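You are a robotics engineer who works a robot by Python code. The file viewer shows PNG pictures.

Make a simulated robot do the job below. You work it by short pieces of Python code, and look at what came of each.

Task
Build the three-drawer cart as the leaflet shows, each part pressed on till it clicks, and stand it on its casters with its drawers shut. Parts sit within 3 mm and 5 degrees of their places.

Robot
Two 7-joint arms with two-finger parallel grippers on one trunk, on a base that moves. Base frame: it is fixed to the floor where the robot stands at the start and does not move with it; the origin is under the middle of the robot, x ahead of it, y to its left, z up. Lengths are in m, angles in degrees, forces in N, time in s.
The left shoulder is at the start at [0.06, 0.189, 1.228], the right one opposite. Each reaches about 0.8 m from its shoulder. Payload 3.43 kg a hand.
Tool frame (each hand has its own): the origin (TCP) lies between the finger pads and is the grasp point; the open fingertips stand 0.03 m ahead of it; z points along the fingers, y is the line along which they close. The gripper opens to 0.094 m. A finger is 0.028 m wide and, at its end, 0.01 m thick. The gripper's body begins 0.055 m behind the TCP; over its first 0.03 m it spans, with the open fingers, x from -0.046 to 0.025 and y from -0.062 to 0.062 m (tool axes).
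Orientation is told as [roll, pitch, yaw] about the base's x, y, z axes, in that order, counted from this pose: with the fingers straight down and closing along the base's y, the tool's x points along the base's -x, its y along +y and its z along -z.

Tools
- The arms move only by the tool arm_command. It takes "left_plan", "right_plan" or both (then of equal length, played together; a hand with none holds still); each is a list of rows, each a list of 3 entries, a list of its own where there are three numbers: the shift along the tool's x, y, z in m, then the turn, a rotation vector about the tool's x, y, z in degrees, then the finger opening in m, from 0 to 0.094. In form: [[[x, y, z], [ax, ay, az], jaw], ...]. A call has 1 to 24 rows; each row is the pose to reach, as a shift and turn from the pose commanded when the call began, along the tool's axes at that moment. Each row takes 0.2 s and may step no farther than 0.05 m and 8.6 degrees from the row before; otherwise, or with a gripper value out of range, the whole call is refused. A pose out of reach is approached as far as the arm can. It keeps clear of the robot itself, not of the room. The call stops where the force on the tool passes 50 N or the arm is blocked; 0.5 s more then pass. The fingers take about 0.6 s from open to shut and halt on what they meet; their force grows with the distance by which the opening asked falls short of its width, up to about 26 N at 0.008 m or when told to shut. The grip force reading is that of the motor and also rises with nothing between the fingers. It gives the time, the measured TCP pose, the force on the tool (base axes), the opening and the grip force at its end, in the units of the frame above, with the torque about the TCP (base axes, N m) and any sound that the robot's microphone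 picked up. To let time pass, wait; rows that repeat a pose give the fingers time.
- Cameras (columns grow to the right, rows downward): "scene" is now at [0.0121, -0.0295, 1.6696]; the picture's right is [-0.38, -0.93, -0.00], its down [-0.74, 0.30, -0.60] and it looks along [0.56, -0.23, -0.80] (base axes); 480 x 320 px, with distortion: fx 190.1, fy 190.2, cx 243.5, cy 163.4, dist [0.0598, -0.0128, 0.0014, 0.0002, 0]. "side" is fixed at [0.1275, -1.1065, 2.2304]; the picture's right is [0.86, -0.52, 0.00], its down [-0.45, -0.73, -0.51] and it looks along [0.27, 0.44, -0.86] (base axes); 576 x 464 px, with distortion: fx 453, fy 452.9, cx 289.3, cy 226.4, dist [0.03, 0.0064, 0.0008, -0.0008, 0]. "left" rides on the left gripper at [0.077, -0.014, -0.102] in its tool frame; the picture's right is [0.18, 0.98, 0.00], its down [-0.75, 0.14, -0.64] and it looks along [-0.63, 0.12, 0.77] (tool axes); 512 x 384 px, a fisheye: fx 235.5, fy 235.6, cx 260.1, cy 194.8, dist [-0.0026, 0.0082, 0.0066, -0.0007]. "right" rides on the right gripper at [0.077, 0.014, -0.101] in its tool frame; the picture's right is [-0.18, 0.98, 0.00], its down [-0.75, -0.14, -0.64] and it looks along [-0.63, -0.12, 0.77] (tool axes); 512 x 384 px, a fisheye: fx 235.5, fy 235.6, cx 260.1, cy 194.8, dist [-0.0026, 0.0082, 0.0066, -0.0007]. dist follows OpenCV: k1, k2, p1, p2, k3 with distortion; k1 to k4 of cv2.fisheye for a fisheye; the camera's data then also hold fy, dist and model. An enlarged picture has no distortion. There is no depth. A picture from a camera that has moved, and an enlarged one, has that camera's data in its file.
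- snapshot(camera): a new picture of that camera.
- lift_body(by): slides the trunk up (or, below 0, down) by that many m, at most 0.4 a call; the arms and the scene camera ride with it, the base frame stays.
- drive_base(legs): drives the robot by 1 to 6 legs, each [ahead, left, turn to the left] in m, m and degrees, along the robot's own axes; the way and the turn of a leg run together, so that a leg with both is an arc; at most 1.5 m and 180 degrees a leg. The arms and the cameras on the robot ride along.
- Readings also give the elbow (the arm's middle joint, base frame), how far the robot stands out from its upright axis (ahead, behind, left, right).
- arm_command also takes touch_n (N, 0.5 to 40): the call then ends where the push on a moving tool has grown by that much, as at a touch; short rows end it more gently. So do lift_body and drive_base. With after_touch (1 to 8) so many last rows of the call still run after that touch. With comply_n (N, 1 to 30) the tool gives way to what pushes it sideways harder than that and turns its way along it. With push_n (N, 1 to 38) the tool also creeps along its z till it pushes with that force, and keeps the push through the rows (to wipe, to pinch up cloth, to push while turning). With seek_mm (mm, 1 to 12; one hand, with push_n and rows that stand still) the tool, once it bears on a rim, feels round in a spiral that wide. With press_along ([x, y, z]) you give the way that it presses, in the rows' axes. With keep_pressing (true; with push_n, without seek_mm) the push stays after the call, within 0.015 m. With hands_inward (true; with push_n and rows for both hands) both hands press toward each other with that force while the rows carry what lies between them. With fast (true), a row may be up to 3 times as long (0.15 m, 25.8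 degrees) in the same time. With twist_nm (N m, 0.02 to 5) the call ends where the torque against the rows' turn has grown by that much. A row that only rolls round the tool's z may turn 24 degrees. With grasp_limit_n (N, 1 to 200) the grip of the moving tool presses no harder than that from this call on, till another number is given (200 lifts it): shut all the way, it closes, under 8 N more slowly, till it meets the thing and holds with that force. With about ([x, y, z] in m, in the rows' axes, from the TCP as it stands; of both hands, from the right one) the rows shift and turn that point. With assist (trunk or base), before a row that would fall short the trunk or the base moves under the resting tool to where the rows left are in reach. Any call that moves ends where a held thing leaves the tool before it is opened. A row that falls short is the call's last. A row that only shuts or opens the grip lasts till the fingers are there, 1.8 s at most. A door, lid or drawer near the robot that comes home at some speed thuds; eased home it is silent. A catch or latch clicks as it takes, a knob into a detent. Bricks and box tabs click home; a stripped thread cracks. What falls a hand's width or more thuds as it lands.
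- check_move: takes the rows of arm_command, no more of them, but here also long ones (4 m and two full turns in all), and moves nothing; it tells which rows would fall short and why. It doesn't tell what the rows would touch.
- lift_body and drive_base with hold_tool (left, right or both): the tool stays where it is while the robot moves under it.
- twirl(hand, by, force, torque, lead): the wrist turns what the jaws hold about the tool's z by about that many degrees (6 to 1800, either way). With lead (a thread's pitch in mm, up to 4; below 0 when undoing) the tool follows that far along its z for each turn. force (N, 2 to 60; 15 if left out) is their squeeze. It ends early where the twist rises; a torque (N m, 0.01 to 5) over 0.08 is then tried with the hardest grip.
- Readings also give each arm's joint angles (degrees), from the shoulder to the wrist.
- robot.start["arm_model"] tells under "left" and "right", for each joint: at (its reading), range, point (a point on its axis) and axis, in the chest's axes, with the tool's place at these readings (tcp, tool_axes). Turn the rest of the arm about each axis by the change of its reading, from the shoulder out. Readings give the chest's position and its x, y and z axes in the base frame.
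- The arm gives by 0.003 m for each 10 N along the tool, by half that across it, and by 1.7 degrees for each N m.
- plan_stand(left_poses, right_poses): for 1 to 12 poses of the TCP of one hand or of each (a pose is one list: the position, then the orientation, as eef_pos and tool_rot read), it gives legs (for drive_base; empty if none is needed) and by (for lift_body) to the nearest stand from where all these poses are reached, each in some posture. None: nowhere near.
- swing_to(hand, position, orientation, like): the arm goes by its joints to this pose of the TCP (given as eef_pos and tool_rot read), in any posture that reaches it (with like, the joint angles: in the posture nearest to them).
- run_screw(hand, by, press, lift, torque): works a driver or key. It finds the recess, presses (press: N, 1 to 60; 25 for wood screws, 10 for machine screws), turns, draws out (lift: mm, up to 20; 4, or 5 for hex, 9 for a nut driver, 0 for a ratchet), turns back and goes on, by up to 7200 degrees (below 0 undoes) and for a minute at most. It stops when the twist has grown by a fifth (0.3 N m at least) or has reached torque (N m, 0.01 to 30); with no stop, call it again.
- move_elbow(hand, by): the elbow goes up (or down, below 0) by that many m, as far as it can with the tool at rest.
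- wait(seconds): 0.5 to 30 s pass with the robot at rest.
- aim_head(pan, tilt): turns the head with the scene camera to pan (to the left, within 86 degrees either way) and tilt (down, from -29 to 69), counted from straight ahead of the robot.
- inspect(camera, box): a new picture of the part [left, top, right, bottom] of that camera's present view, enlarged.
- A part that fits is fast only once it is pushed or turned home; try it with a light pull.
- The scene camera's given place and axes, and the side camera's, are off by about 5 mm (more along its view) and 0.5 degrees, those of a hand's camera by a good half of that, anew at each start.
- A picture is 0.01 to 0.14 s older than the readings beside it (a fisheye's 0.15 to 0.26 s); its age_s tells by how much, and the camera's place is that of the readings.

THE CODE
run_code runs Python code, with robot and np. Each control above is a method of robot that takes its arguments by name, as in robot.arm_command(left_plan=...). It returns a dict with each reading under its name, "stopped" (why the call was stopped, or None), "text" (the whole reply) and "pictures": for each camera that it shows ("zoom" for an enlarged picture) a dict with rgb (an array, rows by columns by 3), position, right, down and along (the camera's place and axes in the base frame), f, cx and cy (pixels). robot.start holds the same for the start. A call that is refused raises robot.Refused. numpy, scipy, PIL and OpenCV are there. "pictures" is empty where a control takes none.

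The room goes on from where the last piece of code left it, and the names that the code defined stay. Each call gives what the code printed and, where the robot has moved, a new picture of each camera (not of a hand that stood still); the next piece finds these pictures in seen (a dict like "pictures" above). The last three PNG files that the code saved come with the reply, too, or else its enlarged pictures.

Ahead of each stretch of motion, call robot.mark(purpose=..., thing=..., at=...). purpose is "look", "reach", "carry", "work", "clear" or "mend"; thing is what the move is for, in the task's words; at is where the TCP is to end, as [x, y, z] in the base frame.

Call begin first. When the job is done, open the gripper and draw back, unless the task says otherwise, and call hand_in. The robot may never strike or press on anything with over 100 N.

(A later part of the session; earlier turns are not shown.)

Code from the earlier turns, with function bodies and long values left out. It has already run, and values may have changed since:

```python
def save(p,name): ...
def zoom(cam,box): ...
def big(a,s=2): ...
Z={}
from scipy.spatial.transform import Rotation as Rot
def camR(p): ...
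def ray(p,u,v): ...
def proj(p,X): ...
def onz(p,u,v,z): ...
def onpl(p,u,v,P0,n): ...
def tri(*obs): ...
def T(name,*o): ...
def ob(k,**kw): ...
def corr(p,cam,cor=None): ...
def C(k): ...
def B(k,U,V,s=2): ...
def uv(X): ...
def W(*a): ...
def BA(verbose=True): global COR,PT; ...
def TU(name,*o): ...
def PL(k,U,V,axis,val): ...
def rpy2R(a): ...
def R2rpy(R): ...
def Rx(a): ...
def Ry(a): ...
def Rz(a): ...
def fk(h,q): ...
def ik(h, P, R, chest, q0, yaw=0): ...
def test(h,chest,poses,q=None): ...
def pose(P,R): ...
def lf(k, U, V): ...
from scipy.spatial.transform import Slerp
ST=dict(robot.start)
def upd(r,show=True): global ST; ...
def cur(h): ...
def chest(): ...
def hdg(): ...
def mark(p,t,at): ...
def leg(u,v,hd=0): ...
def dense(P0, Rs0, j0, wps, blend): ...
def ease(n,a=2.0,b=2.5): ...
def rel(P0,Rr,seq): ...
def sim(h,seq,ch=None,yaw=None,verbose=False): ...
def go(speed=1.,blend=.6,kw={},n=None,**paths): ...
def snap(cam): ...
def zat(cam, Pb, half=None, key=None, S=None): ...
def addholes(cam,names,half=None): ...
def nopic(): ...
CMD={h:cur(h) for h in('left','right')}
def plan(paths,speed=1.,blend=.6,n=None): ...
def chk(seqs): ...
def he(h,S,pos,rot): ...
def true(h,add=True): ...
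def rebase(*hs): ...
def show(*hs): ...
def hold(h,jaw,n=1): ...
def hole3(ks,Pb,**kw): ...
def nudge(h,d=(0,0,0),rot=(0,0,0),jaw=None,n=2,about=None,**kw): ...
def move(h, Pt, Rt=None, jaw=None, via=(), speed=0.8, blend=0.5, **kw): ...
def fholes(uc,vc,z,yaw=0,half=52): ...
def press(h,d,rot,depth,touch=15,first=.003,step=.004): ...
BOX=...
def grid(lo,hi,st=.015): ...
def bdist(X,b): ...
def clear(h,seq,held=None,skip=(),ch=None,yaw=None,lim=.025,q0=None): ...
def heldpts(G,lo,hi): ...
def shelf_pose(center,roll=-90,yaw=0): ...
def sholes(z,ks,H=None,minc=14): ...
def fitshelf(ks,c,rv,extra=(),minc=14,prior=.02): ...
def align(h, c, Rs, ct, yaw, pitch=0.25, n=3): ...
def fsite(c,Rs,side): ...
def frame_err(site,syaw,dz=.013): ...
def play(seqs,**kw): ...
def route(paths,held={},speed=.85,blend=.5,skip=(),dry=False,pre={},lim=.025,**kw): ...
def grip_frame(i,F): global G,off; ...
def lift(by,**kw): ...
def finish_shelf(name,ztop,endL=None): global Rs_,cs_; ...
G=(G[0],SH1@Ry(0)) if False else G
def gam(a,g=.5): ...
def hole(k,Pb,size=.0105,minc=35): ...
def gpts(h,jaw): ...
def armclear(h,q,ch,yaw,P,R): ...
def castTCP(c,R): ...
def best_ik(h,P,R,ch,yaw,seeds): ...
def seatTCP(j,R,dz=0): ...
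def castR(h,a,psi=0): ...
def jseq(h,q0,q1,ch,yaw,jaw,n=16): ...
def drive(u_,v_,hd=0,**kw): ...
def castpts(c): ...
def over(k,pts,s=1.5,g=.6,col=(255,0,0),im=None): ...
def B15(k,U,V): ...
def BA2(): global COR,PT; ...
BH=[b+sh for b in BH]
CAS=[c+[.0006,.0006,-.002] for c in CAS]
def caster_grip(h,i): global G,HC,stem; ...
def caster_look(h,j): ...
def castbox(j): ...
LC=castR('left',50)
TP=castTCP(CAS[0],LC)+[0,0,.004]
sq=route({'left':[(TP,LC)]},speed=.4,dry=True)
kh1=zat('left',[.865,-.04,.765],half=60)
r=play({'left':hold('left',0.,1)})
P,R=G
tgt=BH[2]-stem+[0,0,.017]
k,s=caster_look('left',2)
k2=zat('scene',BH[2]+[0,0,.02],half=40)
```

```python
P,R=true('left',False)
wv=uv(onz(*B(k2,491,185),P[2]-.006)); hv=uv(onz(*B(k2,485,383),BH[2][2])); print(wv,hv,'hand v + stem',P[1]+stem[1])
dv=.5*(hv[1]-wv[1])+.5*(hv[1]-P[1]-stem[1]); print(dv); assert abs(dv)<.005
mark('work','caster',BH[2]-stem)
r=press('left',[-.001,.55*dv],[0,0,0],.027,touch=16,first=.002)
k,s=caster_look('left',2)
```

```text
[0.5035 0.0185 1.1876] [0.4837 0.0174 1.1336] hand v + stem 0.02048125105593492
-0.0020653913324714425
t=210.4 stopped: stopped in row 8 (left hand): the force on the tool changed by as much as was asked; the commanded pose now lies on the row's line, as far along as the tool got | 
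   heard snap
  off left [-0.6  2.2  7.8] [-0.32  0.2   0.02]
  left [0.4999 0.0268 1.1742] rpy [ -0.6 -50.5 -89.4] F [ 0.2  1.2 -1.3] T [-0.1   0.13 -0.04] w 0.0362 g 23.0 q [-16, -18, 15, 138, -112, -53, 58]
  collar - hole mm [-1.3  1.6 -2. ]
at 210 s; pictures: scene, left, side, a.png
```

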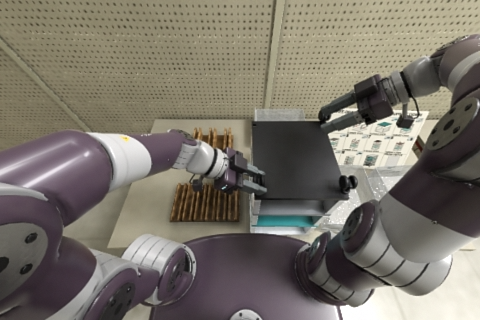

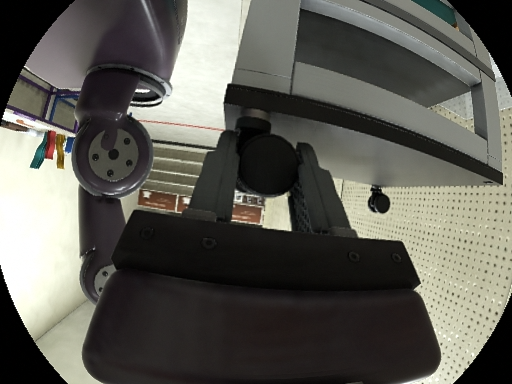

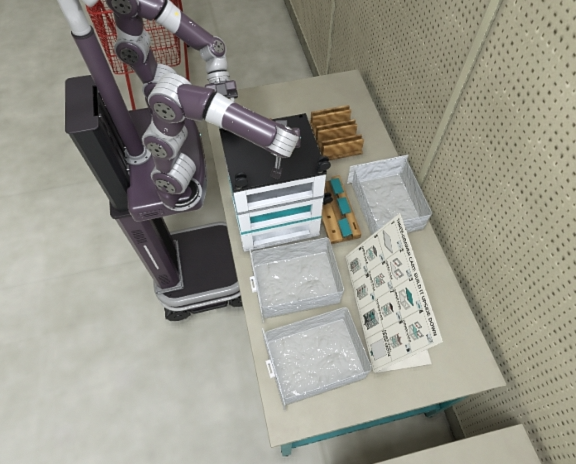

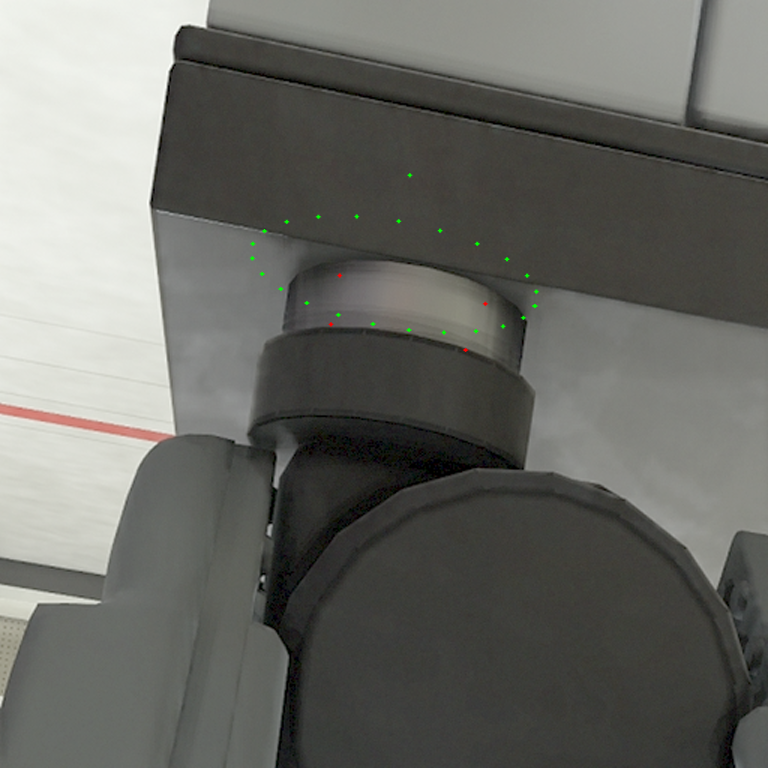

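```python
castbox(2)
P,R=CMD['left']; LC=castR('left',56); TP=castTCP(CAS[1],LC)+[0,0,.004]
mark('clear','caster',P-R[:,2]*.06)
play({'left':hold('left',.056)})
mark('reach','caster',TP)
route({'left':[(P-R[:,2]*.07+[0,0,.004],R),([.62,.11,1.21],R),([.815,.09,1.06],LC),([.8235,.06,.92],LC),(TP-LC[:,2]*.11+[.001,0,0],LC),(TP-LC[:,2]*.055,LC)]},speed=.9,blend=.4)
k=zat('left',CAS[1]-[0,.01,0],half=70); save(over(k,castpts(CAS[1])),'a.png')
sq=route({'left':[(TP,LC)]},speed=.4,dry=True)
```

```text
t=210.9 stopped: None | 
  off left [-0.2 -1.6 -0.1] [ 0.4  -0.39 -0.11]
 clear left 19 rows; ik 0.0 end q [ -13.   89.    1.   49. -106.  -57.   50.] min|q6| 57.0 max dq 9.0 {('finger', 'cart'): (0.019, 17), ('finger', 'c2'): (0.006, 0), ('body', 'cart'): (0.01, 17), ('wrist', 'cart'): (0.024, 18)}
 check: every row is in reach
t=215.2 stopped: None | 
  off left [-0.1 -2.7  0. ] [ 0.34 -0.04 -0.37]
  left [ 0.822  -0.0502  0.8382] rpy [  0.1 -55.7 -90.4] F [ 0.  -0.4  0. ] T [-0.01  0.06  0.  ] w 0.0563 g 0.0 q [-13, 85, 6, 47, -106, -57, 50]
 clear left 5 rows; ik 0.0 end q [ -18.  100.   -2.   32. -108.  -56.   60.] min|q6| 56.0 max dq 4.0 {('finger', 'cart'): (0.019, 0), ('body', 'cart'): (0.01, 0), ('wrist', 'cart'): (0.02, 1), ('finger', 'tray'): (0.003, 4), ('fore', 'cart'): (0.019, 4)}
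 check: every row is in reach
at 215 s; pictures: scene, left, side, a.png
```

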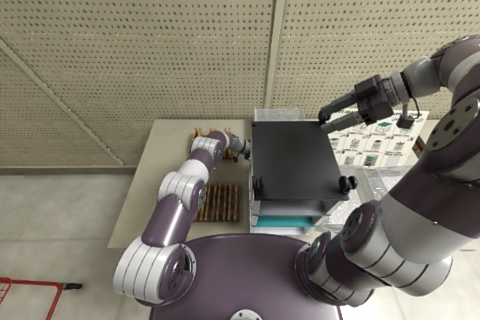

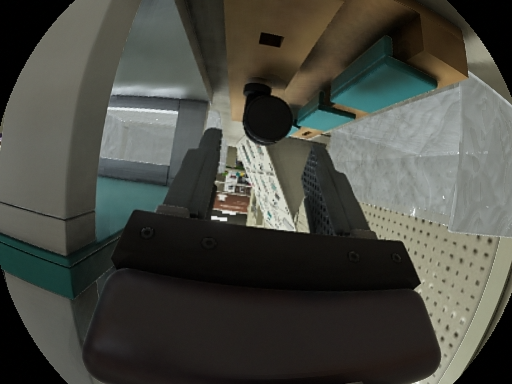

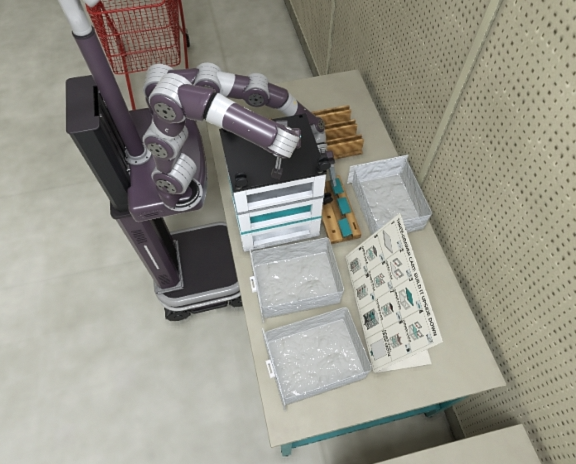

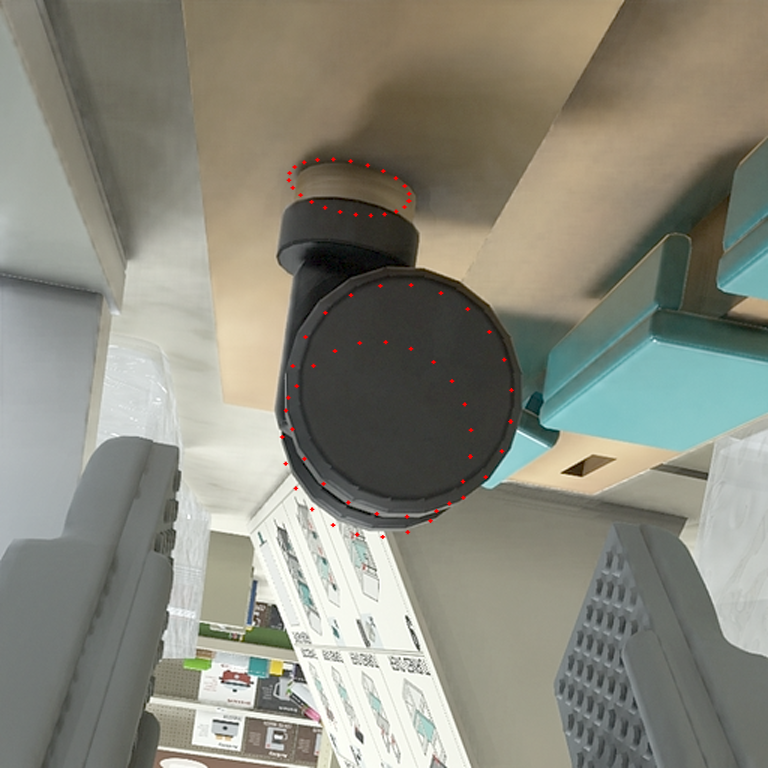

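```python
r=route({'left':[(TP+[.0003,0,-.002],LC,.05)]},speed=.4,touch_n=8); assert not r['stopped']
r=play({'left':hold('left',0.,1)}); show('left'); assert .033<ST['left_width']<.04
caster_grip('left',1); P,R=G
tgt=BH[3]-stem+[-.0005,0,.017]
mark('carry','caster',BH[3]-stem)
route({'left':[(P+[0,0,.03],R),(P+[.004,.09,.07],R),([.826,.07,1.0],R),([.82,.075,1.18],R),(tgt+[.02,.012,.035],R),(tgt,R)]},{'left':HC},speed=.85,blend=.4)
k,s=caster_look('left',3)
k2=zat('scene',BH[3]+[0,0,.02],half=40); save(over(k2,[BH[3],s],s=2,g=.5),'b.png')
```

```text
clear left 5 rows; ik 0.0 end q [ -18.  101.   -2.   31. -108.  -56.   60.] min|q6| 56.0 max dq 4.0 {('finger', 'cart'): (0.019, 0), ('body', 'cart'): (0.01, 0), ('wrist', 'cart'): (0.02, 1), ('finger', 'tray'): (0.001, 4), ('fore', 'cart'): (0.019, 4), ('cam', 'tray'): (0.025, 4)}
 check: every row is in reach
t=217.8 stopped: None | 
  off left [1.4 1.1 0.7] [ 0.31 -0.03 -0.13]
  left [ 0.8238 -0.0921  0.8062] rpy [  0.1 -55.7 -90.2] F [-0.4  0.2 -0.1] T [-0.   -0.02  0.02] w 0.0506 g 0.0 q [-18, 101, -2, 32, -108, -56, 60]
t=218.9 stopped: None | 
  off left [ 1.7  0.6 -0.1] [ 0.01 -0.29 -0.19]
  left [ 0.8246 -0.0922  0.8056] rpy [  0.5 -55.9 -90.7] F [-0.  -0.9  1.8] T [-0.02  0.06 -0.02] w 0.0386 g 25.8 q [-17, 101, -2, 32, -108, -56, 60]
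  stem [-0.012  -0.0076 -0.0391]
 clear left 16 rows; ik 0.0 end q [  -6.   29.    4.   88. -118.  -69.   66.] min|q6| 56.0 max dq 8.0 {('finger', 'tray'): (0.02, 0), ('body', 'cart'): (0.012, 0), ('held', 'tray'): (0.0, 0), ('wrist', 'cart'): (0.022, 0), ('fore', 'cart'): (0.021, 0), ('held', 'cart'): (0.009, 15)}
 check: every row is in reach
t=222.6 stopped: None | 
  off left [-0.2 -2.1 -0. ] [-0.18 -0.08  0.05]
  left [0.7504 0.0222 1.1897] rpy [  0.7 -56.1 -90.7] F [ 0.1 -0.4 -0.1] T [0.03 0.02 0.03] w 0.0385 g 26.5 q [-6, 27, 7, 88, -118, -69, 66]
  collar - hole mm [-0.6 -2.3 17. ]
at 223 s; pictures: scene, left, side, a.png, b.png
```

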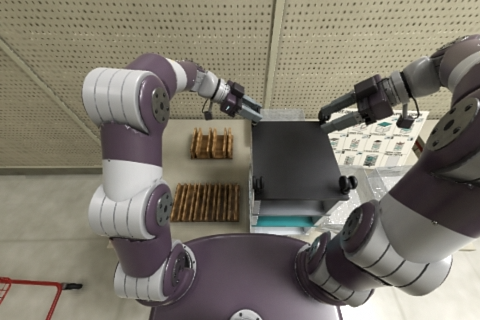

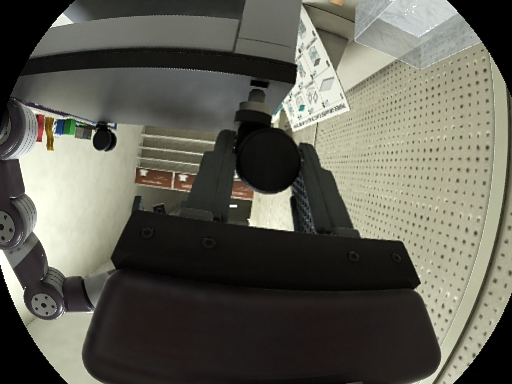

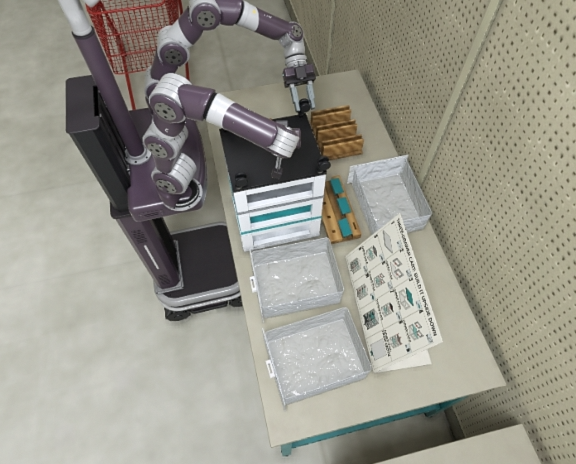

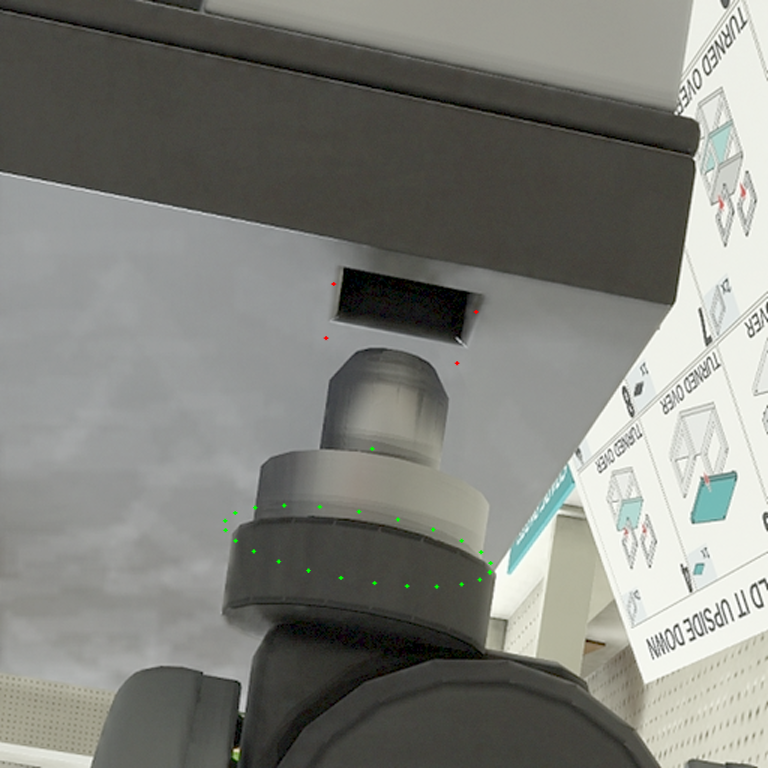

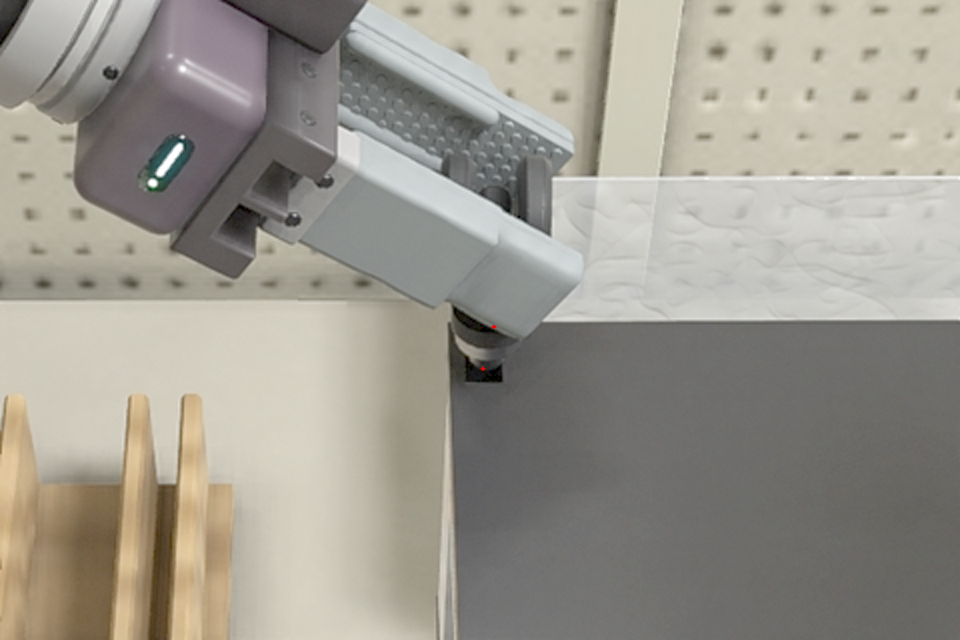

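```python
mark('work','caster',BH[3]-stem)
r=press('left',[.0009,.0014],[-2,0,.4],.027,touch=16,first=.002)
k,s=caster_look('left',3)
```

```text
t=224.5 stopped: stopped in row 7 (left hand): the force on the tool changed by as much as was asked; the commanded pose now lies on the row's line, as far along as the tool got | 
   heard snap
  off left [-1.   0.7 14.5] [-0.22 -0.26  0.27]
  left [0.7504 0.0258 1.1772] rpy [  1.1 -58.2 -90.5] F [-1.5 -1.3  1.5] T [ 0.05  0.04 -0.03] w 0.0385 g 25.8 q [-5, 27, 8, 89, -114, -68, 61]
  collar - hole mm [-0.4 -0.3  4.8]
at 224 s; pictures: scene, left, side, a.png
```

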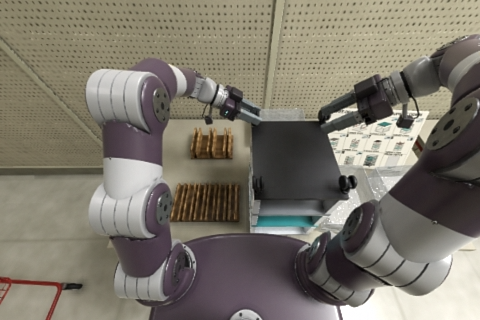

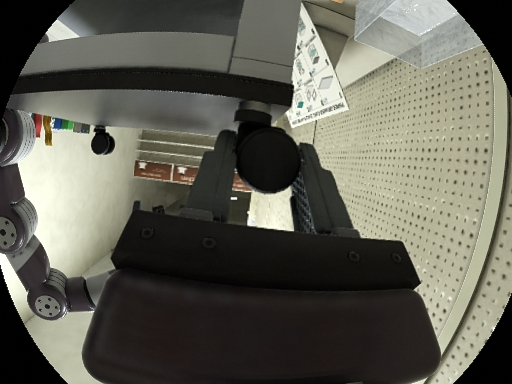

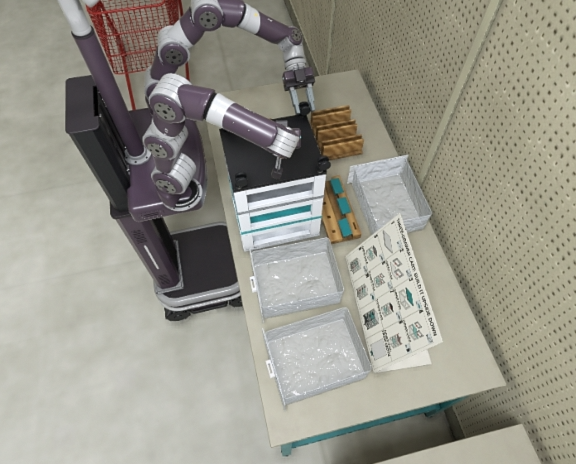

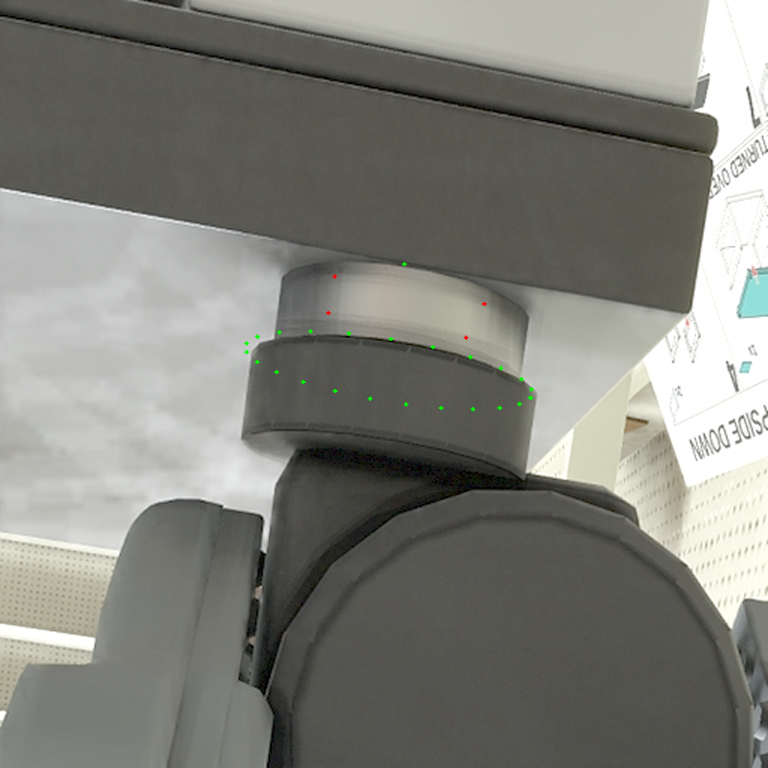

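```python
castbox(3)
FL_=np.array([[-1,0,0],[0,0,-1],[0,-1,0.]]).T; FR_=np.array([[-1,0,0],[0,0,1],[0,1,0.]]).T
print(np.linalg.det(FL_),np.linalg.det(FR_))
CC=np.mean(BH,axis=0); print(CC)
for ch in ([.15,CC[1],1.158],[.17,CC[1],1.158],[.15,CC[1],1.25]):
  ch=np.array(ch); print(ch)
  for h,R,s in(('left',FL_,1),('right',FR_,-1)):
    q=np.array([15,40,30,80,-95,-100,100.])
    for dv,z,th in((.19,1.0,0),(.115,1.0,0),(.115,1.07,0),(.115,1.07,90),(.115,1.05,180),(.115,.924,180),(.19,.924,180)):
        P=np.array([CC[0],CC[1]+s*dv,z]); Q=Ry(-th)@R; q,e=ik(h,P,Q,ch,q); print('  ',h,dv,z,th,round(e),q.round().astype(int).tolist(),Q[:,0].round(1),armclear(h,q,ch,0,P,Q))
```

```text
1.0 1.0
[ 0.6136 -0.0976  1.1336]
[ 0.15   -0.0976  1.158 ]
   left 0.19 1.0 0 0 [27, 58, 26, 68, -114, -102, 115] [-1.  0.  0.] (np.float64(0.116), ('upper', 'c2'))
   left 0.115 1.0 0 0 [18, 54, 30, 74, -107, -97, 112] [-1.  0.  0.] (np.float64(0.066), ('wrist', 'cart'))
   left 0.115 1.07 0 0 [18, 43, 28, 81, -106, -98, 116] [-1.  0.  0.] (np.float64(0.066), ('wrist', 'cart'))
   left 0.115 1.07 90 0 [18, 37, 41, 72, -106, -99, 29] [-0.  0. -1.] (np.float64(0.066), ('wrist', 'cart'))
   left 0.115 1.05 180 0 [18, 34, 56, 57, -105, -100, -58] [ 1.  0. -0.] (np.float64(0.066), ('wrist', 'cart'))
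   left 0.115 0.924 180 0 [18, 60, 51, 43, -106, -98, -65] [ 1.  0. -0.] (np.float64(0.066), ('wrist', 'cart'))
   left 0.19 0.924 180 0 [27, 66, 44, 38, -113, -104, -61] [ 1.  0. -0.] (np.float64(0.09), ('fore', 'frack'))
   right 0.19 1.0 0 0 [27, 59, 26, 68, -114, -102, 115] [-1.  0.  0.] (np.float64(0.103), ('fore', 'd1'))
   right 0.115 1.0 0 0 [18, 54, 30, 74, -107, -97, 112] [-1.  0.  0.] (np.float64(0.065), ('wrist', 'cart'))
   right 0.115 1.07 0 0 [18, 43, 28, 81, -106, -98, 117] [-1.  0.  0.] (np.float64(0.065), ('wrist', 'cart'))
   right 0.115 1.07 90 0 [18, 37, 41, 72, -106, -99, 29] [-0.  0. -1.] (np.float64(0.065), ('wrist', 'cart'))
   right 0.115 1.05 180 0 [18, 34, 56, 57, -105, -100, -58] [ 1.  0. -0.] (np.float64(0.065), ('wrist', 'cart'))
   right 0.115 0.924 180 0 [18, 60, 51, 43, -106, -98, -65] [ 1.  0. -0.] (np.float64(0.027), ('fore', 'd1'))
   right 0.19 0.924 180 0 [27, 66, 44, 38, -113, -104, -61] [ 1.  0. -0.] (np.float64(0.027), ('fore', 'd1'))
[ 0.17   -0.0976  1.158 ]
   left 0.19 1.0 0 0 [28, 55, 29, 72, -116, -101, 112] [-1.  0.  0.] (np.float64(0.113), ('upper', 'c2'))
   left 0.115 1.0 0 0 [19, 51, 32, 78, -108, -96, 108] [-1.  0.  0.] (np.float64(0.066), ('wrist', 'cart'))
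   left 0.115 1.07 0 0 [19, 40, 31, 85, -107, -98, 113] [-1.  0.  0.] (np.float64(0.066), ('wrist', 'cart'))
   left 0.115 1.07 90 0 [19, 33, 43, 76, -107, -99, 26] [-0.  0. -1.] (np.float64(0.066), ('wrist', 'cart'))
   left 0.115 1.05 180 0 [19, 30, 58, 61, -106, -99, -61] [ 1.  0. -0.] (np.float64(0.066), ('wrist', 'cart'))
   left 0.115 0.924 180 0 [19, 56, 54, 47, -107, -97, -68] [ 1.  0. -0.] (np.float64(0.066), ('wrist', 'cart'))
   left 0.19 0.924 180 0 [28, 62, 48, 41, -115, -103, -65] [ 1.  0. -0.] (np.float64(0.09), ('fore', 'frack'))
   right 0.19 1.0 0 0 [28, 55, 29, 71, -116, -101, 112] [-1.  0.  0.] (np.float64(0.103), ('fore', 'd1'))
   right 0.115 1.0 0 0 [19, 51, 32, 78, -108, -96, 108] [-1.  0.  0.] (np.float64(0.065), ('wrist', 'cart'))
   right 0.115 1.07 0 0 [19, 40, 31, 85, -107, -98, 113] [-1.  0.  0.] (np.float64(0.065), ('wrist', 'cart'))
   right 0.115 1.07 90 0 [19, 34, 43, 75, -107, -99, 26] [-0.  0. -1.] (np.float64(0.065), ('wrist', 'cart'))
   right 0.115 1.05 180 0 [19, 30, 58, 61, -106, -99, -61] [ 1.  0. -0.] (np.float64(0.065), ('wrist', 'cart'))
   right 0.115 0.924 180 0 [19, 56, 54, 47, -107, -97, -68] [ 1.  0. -0.] (np.float64(0.027), ('fore', 'd1'))
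   right 0.19 0.924 180 0 [28, 62, 48, 41, -115, -103, -64] [ 1.  0. -0.] (np.float64(0.027), ('fore', 'd1'))
[ 0.15   -0.0976  1.25  ]
   left 0.19 1.0 0 0 [27, 77, 22, 56, -115, -101, 113] [-1.  0.  0.] (np.float64(0.124), ('upper', 'c2'))
   left 0.115 1.0 0 0 [18, 72, 27, 62, -107, -96, 109] [-1.  0.  0.] (np.float64(0.066), ('wrist', 'cart'))
   left 0.115 1.07 0 0 [18, 58, 28, 73, -107, -96, 110] [-1.  0.  0.] (np.float64(0.066), ('wrist', 'cart'))
   left 0.115 1.07 90 0 [18, 53, 41, 62, -106, -97, 23] [-0.  0. -1.] (np.float64(0.066), ('wrist', 'cart'))
   left 0.115 1.05 180 0 [18, 52, 54, 46, -106, -98, -63] [ 1.  0. -0.] (np.float64(0.066), ('wrist', 'cart'))
   left 0.115 0.924 180 0 [18, 85, 39, 30, -106, -98, -64] [ 1.  0. -0.] (np.float64(0.066), ('wrist', 'cart'))
   left 0.19 0.924 180 0 [27, 93, 30, 24, -113, -105, -59] [ 1.  0. -0.] (np.float64(0.09), ('fore', 'frack'))
   right 0.19 1.0 0 0 [27, 77, 22, 56, -115, -101, 113] [-1.  0.  0.] (np.float64(0.103), ('fore', 'd1'))
   right 0.115 1.0 0 0 [18, 72, 27, 62, -107, -96, 109] [-1.  0.  0.] (np.float64(0.065), ('wrist', 'cart'))
   right 0.115 1.07 0 0 [18, 58, 28, 73, -107, -96, 110] [-1.  0.  0.] (np.float64(0.065), ('wrist', 'cart'))
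   right 0.115 1.07 90 0 [18, 53, 41, 62, -107, -97, 23] [-0.  0. -1.] (np.float64(0.065), ('wrist', 'cart'))
   right 0.115 1.05 180 0 [18, 52, 54, 46, -106, -98, -63] [ 1.  0. -0.] (np.float64(0.065), ('wrist', 'cart'))
   right 0.115 0.924 180 0 [18, 85, 39, 29, -106, -98, -64] [ 1.  0. -0.] (np.float64(0.027), ('fore', 'd1'))
   right 0.19 0.924 180 0 [27, 93, 29, 24, -113, -105, -59] [ 1.  0. -0.] (np.float64(0.027), ('fore', 'd1'))
at 224 s; pictures: none, as the robot has not moved
```

```python
P,R=CMD['left']; mark('clear','caster',[.713,.26,1.05])
play({'left':hold('left',.058)})
rebase('right')
paths={'left':[(P-R[:,2]*.07,R),([.72,.19,1.16],Slerp([0,1],Rot.from_matrix([R,FL_]))(.5).as_matrix(),.094),([.713,.26,1.05],FL_,.094)],'right':[([.713,-.16,1.28],FR_,.094)]}
mark('reach','cart',[CC[0],CC[1]+.115,1.0])
sq=route(paths,speed=.95,dry=True)
t=chk(sq); assert 'every row' in t
play(sq); show()
for h in CMD:
    q=np.array(ST[h+'_joint angles'],float); Pp,Rp=true(h,False); D=np.array([-.1,-.149,0])
    print(h,[armclear(h,q,chest()+D*f,hdg(),Pp+D*f,Rp) for f in (0,.3,.6,1,1.1)],min((round(bdist(X@Rp.T+Pp+D*f,b).min(),3),k,n) for n,b in BOX.items() for k,X in gpts(h,.094).items() for f in(0,.3,.6,1,1.1)))
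nopic()
```

```text
t=225.2 stopped: None | 
  off left [ 1.   1.1 -1.1] [ 0.08  0.1  -0.04]
 clear left 16 rows; ik 0.0 end q [  30.   58.   11.   81. -116. -104.  116.] min|q6| 71.0 max dq 5.0 {('finger', 'c3'): (0.006, 0)}
 clear right 16 rows; ik 2.9 end q [  30.   41.  -12.   95. -107. -113.  143.] min|q6| 91.0 max dq 14.0 {}
 check: every row is in reach
 check: every row is in reach
t=229.6 stopped: None | 
  off left [ 0.9 -0.1  1.6] [ 0.02  0.03 -0.22]
  off right [-0.9  1.9  2.5] [ 0.01 -0.05  0.19]
  left [0.7139 0.2599 1.0516] rpy [-90.    0.   -0.2] F [-0.1 -0.4  0.2] T [-0.01  0.05  0.02] w 0.0942 g 0.0 q [30, 57, 12, 81, -116, -104, 116]
  right [ 0.7121 -0.1581  1.2825] rpy [90.  -0.1  0.2] F [0.1 1.5 0.1] T [ 0.01 -0.03  0.01] w 0.0937 g 0.1 q [29, 34, 4, 86, -107, -115, 143]
left [(np.float64(0.195), ('upper', 'c2')), (np.float64(0.173), ('upper', 'c2')), (np.float64(0.154), ('upper', 'c2')), (np.float64(0.128), ('upper', 'c2')), (np.float64(0.122), ('upper', 'c2'))] (np.float64(0.038), 'finger', 'cart')
right [(np.float64(0.068), ('wrist', 'c1')), (np.float64(0.092), ('upper', 'c0')), (np.float64(0.121), ('upper', 'c0')), (np.float64(0.173), ('upper', 'c0')), (np.float64(0.188), ('upper', 'c0'))] (np.float64(0.036), 'finger', 'c1')
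at 230 s; pictures: scene, right, left, side
```

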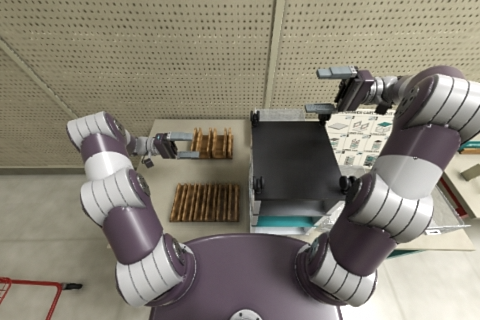

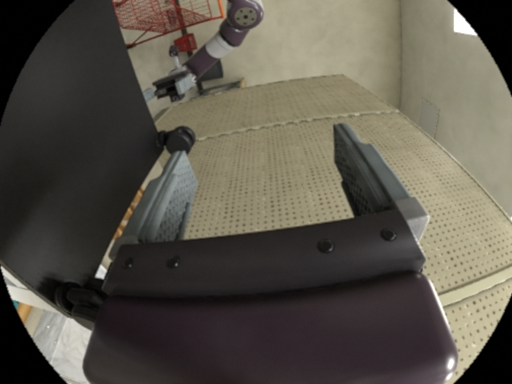

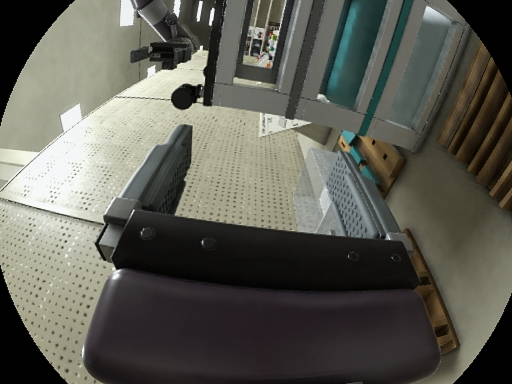

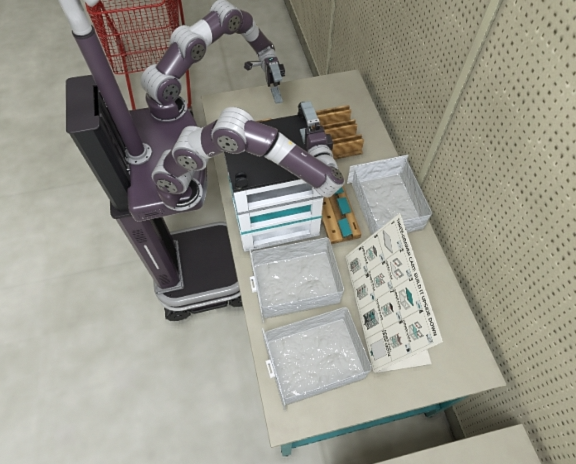

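```python
drive(.152,CC[1]+.001)
zg=1.000
paths={'left':[([CC[0],CC[1]+.20,zg+.01],FL_),([CC[0],CC[1]+.175,zg],FL_)],'right':[([CC[0],CC[1]-.205,zg+.03],FR_),([CC[0],CC[1]-.175,zg],FR_)]}
route(paths,speed=.8,blend=.4)
ka=zat('left',[CC[0],CC[1]+.124,zg],half=110); kb=zat('right',[CC[0],CC[1]-.124,zg],half=110)
pts=lambda s:[[CC[0]+du,CC[1]+s*.124,zg+dz] for du in(-.04,0,.04) for dz in(-.031,-.007,.007,.031)]
save(over(ka,pts(1),g=.8),'a.png'); save(over(kb,pts(-1),g=.8),'b.png')
```

```text
t=231.7 stopped: None | 
  chest [ 0.1548 -0.1001  1.1602] heading 0.37
 clear left 10 rows; ik 0.0 end q [  25.   63.   14.   79. -114. -100.  112.] min|q6| 100.0 max dq 1.0 {('finger', 'cart'): (0.019, 9)}
 clear right 10 rows; ik 0.6 end q [  26.   70.   -1.   89. -114.  -99.  110.] min|q6| 99.0 max dq 5.0 {('finger', 'cart'): (0.018, 9)}
 check: every row is in reach
t=234.1 stopped: None | 
  off left [-1.   1.3  0.4] [0.09 0.07 0.24]
  off right [-0.7 -0.4  0.2] [ 0.15 -0.04 -0.08]
  left [0.6126 0.0787 1.0004] rpy [-89.9   0.1   0.2] F [-0.1  0.3  0. ] T [-0.01 -0.01  0.  ] w 0.0942 g 0.0 q [26, 63, 14, 79, -114, -100, 112]
  right [ 0.6129 -0.273   1.0002] rpy [90.2 -0.  -0.1] F [ 0.4 -0.2  0.2] T [-0.01 -0.    0.  ] w 0.0937 g 0.0 q [26, 61, 18, 78, -114, -100, 111]
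at 234 s; pictures: scene, right, left, side, a.png, b.png
```

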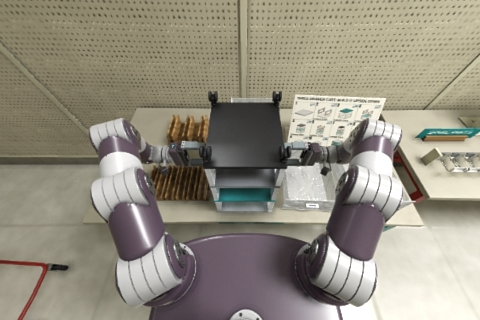

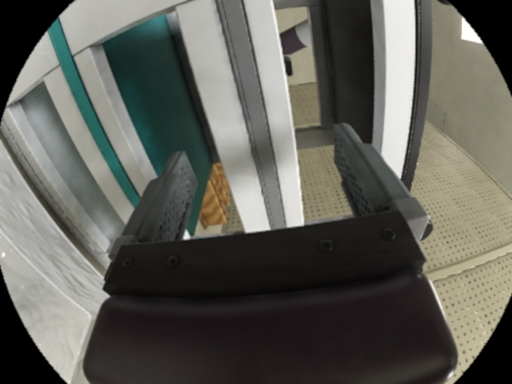

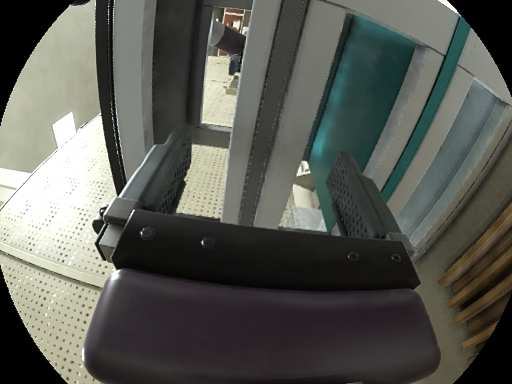

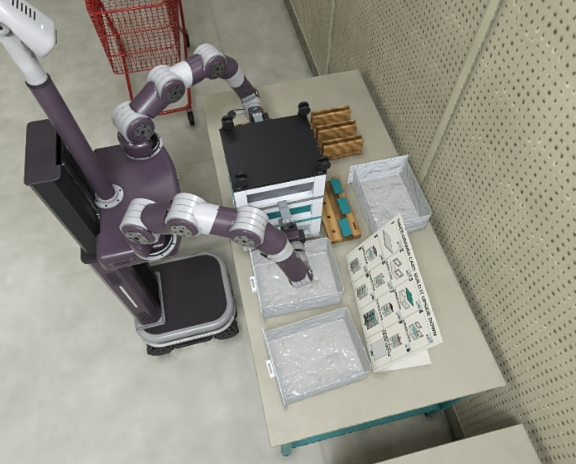

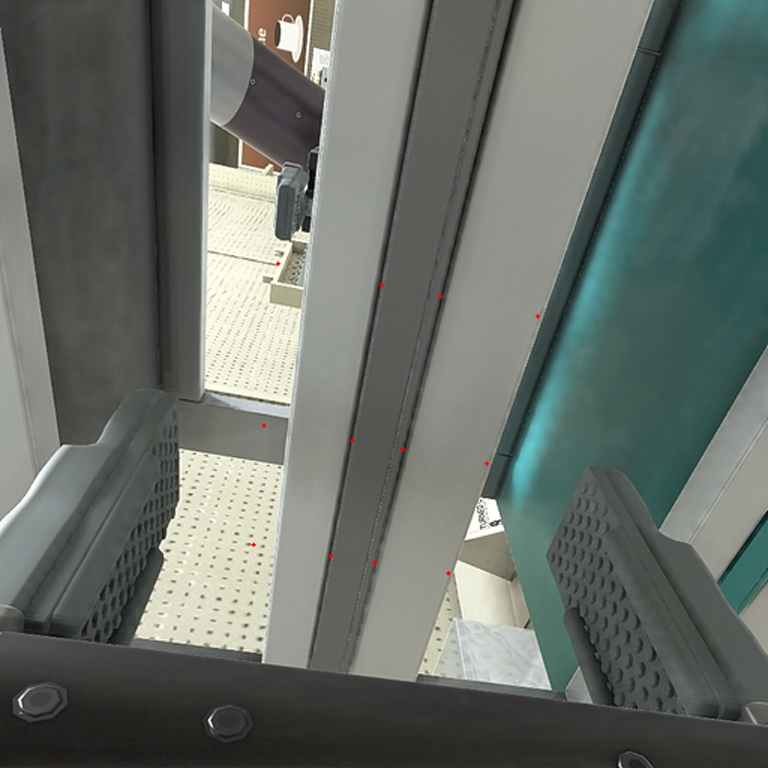

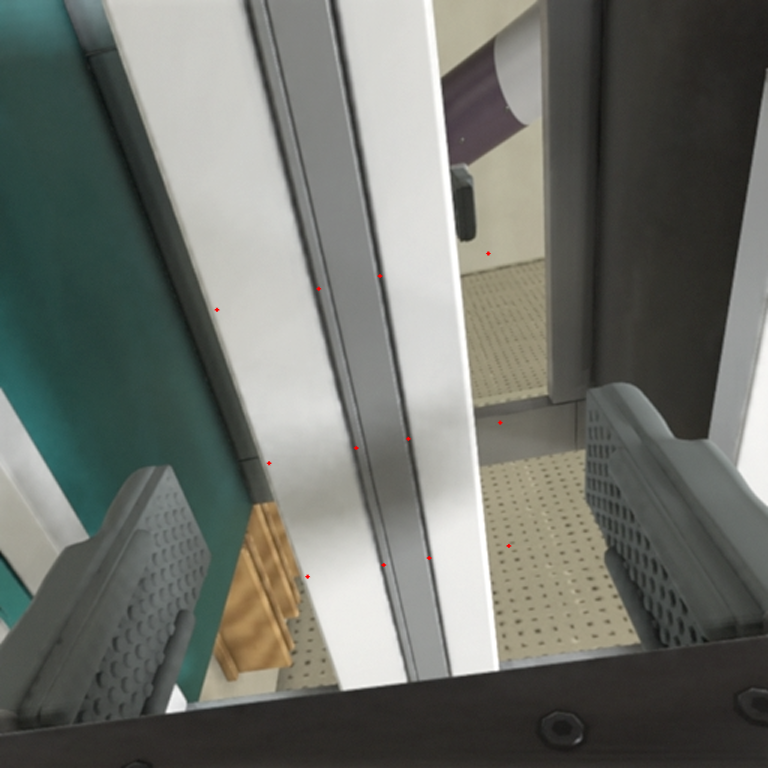

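```python
zg=.9965
route({'left':[([CC[0]+.0005,CC[1]+.114,zg],FL_)],'right':[([CC[0]-.0005,CC[1]-.114,zg],FR_)]},speed=.45,skip=['cart'],touch_n=10)
r=play({'left':hold('left',0.),'right':hold('right',0.)}); show()
```

```text
clear left 5 rows; ik 0.0 end q [  18.   60.   17.   83. -107.  -96.  108.] min|q6| 96.0 max dq 2.0 {}
 clear right 5 rows; ik 0.0 end q [  18.   59.   20.   83. -107.  -96.  108.] min|q6| 96.0 max dq 2.0 {}
 check: every row is in reach
t=237.0 stopped: None | 
  off left [-1.   0.   1.3] [-0.02  0.12  0.26]
  off right [-1.6 -1.2 -0. ] [ 0.14  0.02 -0.08]
  left [0.6131 0.0164 0.9978] rpy [-90.    0.1   0.3] F [-0.4  0.2 -0.7] T [ 0.02 -0.03 -0.01] w 0.0942 g 0.2 q [18, 60, 17, 84, -107, -96, 108]
  right [ 0.6115 -0.2128  0.9965] rpy [90.1  0.  -0.1] F [-0.4 -0.4 -0.9] T [0.01 0.03 0.  ] w 0.0937 g 0.2 q [19, 58, 20, 82, -107, -96, 108]
t=242.2 stopped: None | 
   heard pop, pop
  off left [-0.3  0.8 -0.2] [ 0.24  0.01 -0.4 ]
  off right [-0.7 -1.1  0.1] [ 0.19  0.09 -0.08]
  left [0.6135 0.0172 0.9967] rpy [-89.8   0.   -0.3] F [-0.5  1.6 -9.7] T [ 0.04 -0.06 -0.02] w 0.062 g 25.9 q [18, 60, 17, 84, -108, -96, 108]
  right [ 0.6119 -0.2131  0.9966] rpy [90.2  0.1 -0.1] F [-0.8 -1.9  0.4] T [ 0.06 -0.05  0.  ] w 0.0617 g 25.7 q [19, 58, 20, 83, -107, -96, 108]
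at 243 s; pictures: scene, right, left, side
```

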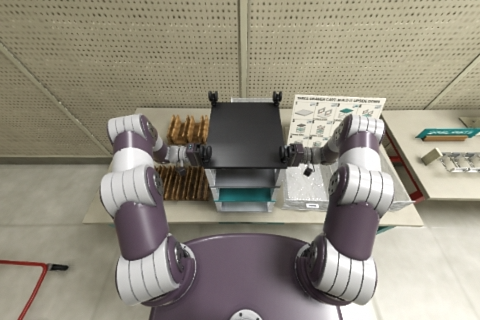

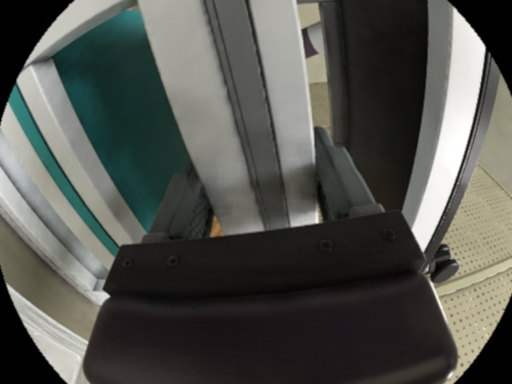

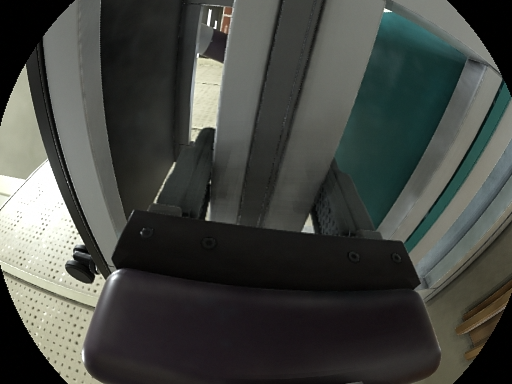

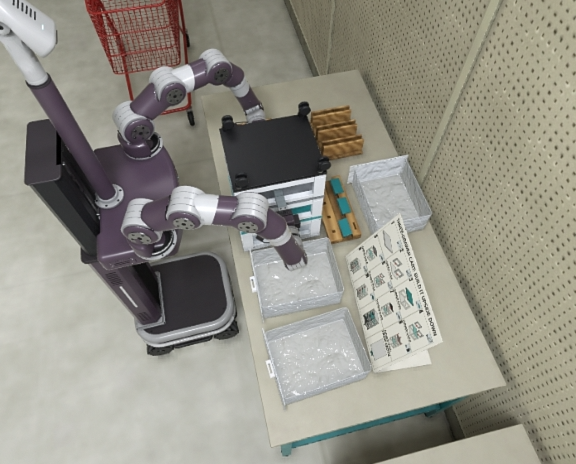

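```python
print(r['text'])
k=zat('side',[CC[0],-.2,.95],half=75); save(big(Z[k]['rgb']),'a.png')
ka=zat('left',[CC[0]-.06,CC[1]+.124,zg],half=130); kb=zat('right',[CC[0]-.06,CC[1]-.124,zg],half=130)
save(big(gam(Z[ka]['rgb'],.7)),'b.png'); save(big(Z[kb]['rgb']),'c.png')
```

```text
clock: 242.2
left_eef_pos: [0.5901, -0.167, 0.9965]
left_tool_rot: [-89.9, 0.1, -17.6]
left_force: [0.0, 1.7, -9.7]
left_mean force: [0.4, 1.15, -8.77]
left_ft_torque: [0.02, -0.07, -0.02]
left_width: 0.062
left_grasp_force: 25.9
left_joint angles: [17.9, 59.9, 17.1, 83.7, -107.7, -95.9, 108.3]
left_elbow: [0.5225, 0.027, 1.244]
right_eef_pos: [0.52, -0.388, 0.9961]
right_tool_rot: [90.3, 0.0, -17.4]
right_force: [-1.3, -1.6, 0.4]
right_mean force: [-1.53, -1.16, -0.09]
right_ft_torque: [0.04, -0.06, 0.0]
right_width: 0.0617
right_grasp_force: 25.7
right_joint angles: [18.7, 58.4, 20.3, 82.6, -107.2, -96.0, 107.7]
right_elbow: [0.359, -0.5108, 1.2417]
left joints allow a turn about the tool's z of: [290.0, -60.0]
right joints allow a turn about the tool's z of: [60.0, -290.0]
trunk travel left (down, up): [-0.733, 0.257]
robot x, y, heading: [0.1127, -0.1394, -17.0]
stands out: [0.51, 0.261, 0.356, 0.36]
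chest position: [0.1182, -0.1417, 1.1603]
chest axes: [[0.9567, -0.2911, -0.003], [0.2911, 0.9567, -0.0001], [0.0029, -0.0007, 1.0]]
head pan, tilt: [0.0, 56.1]
heard: pop, pop
at 245 s; pictures: a.png, b.png, c.png
```

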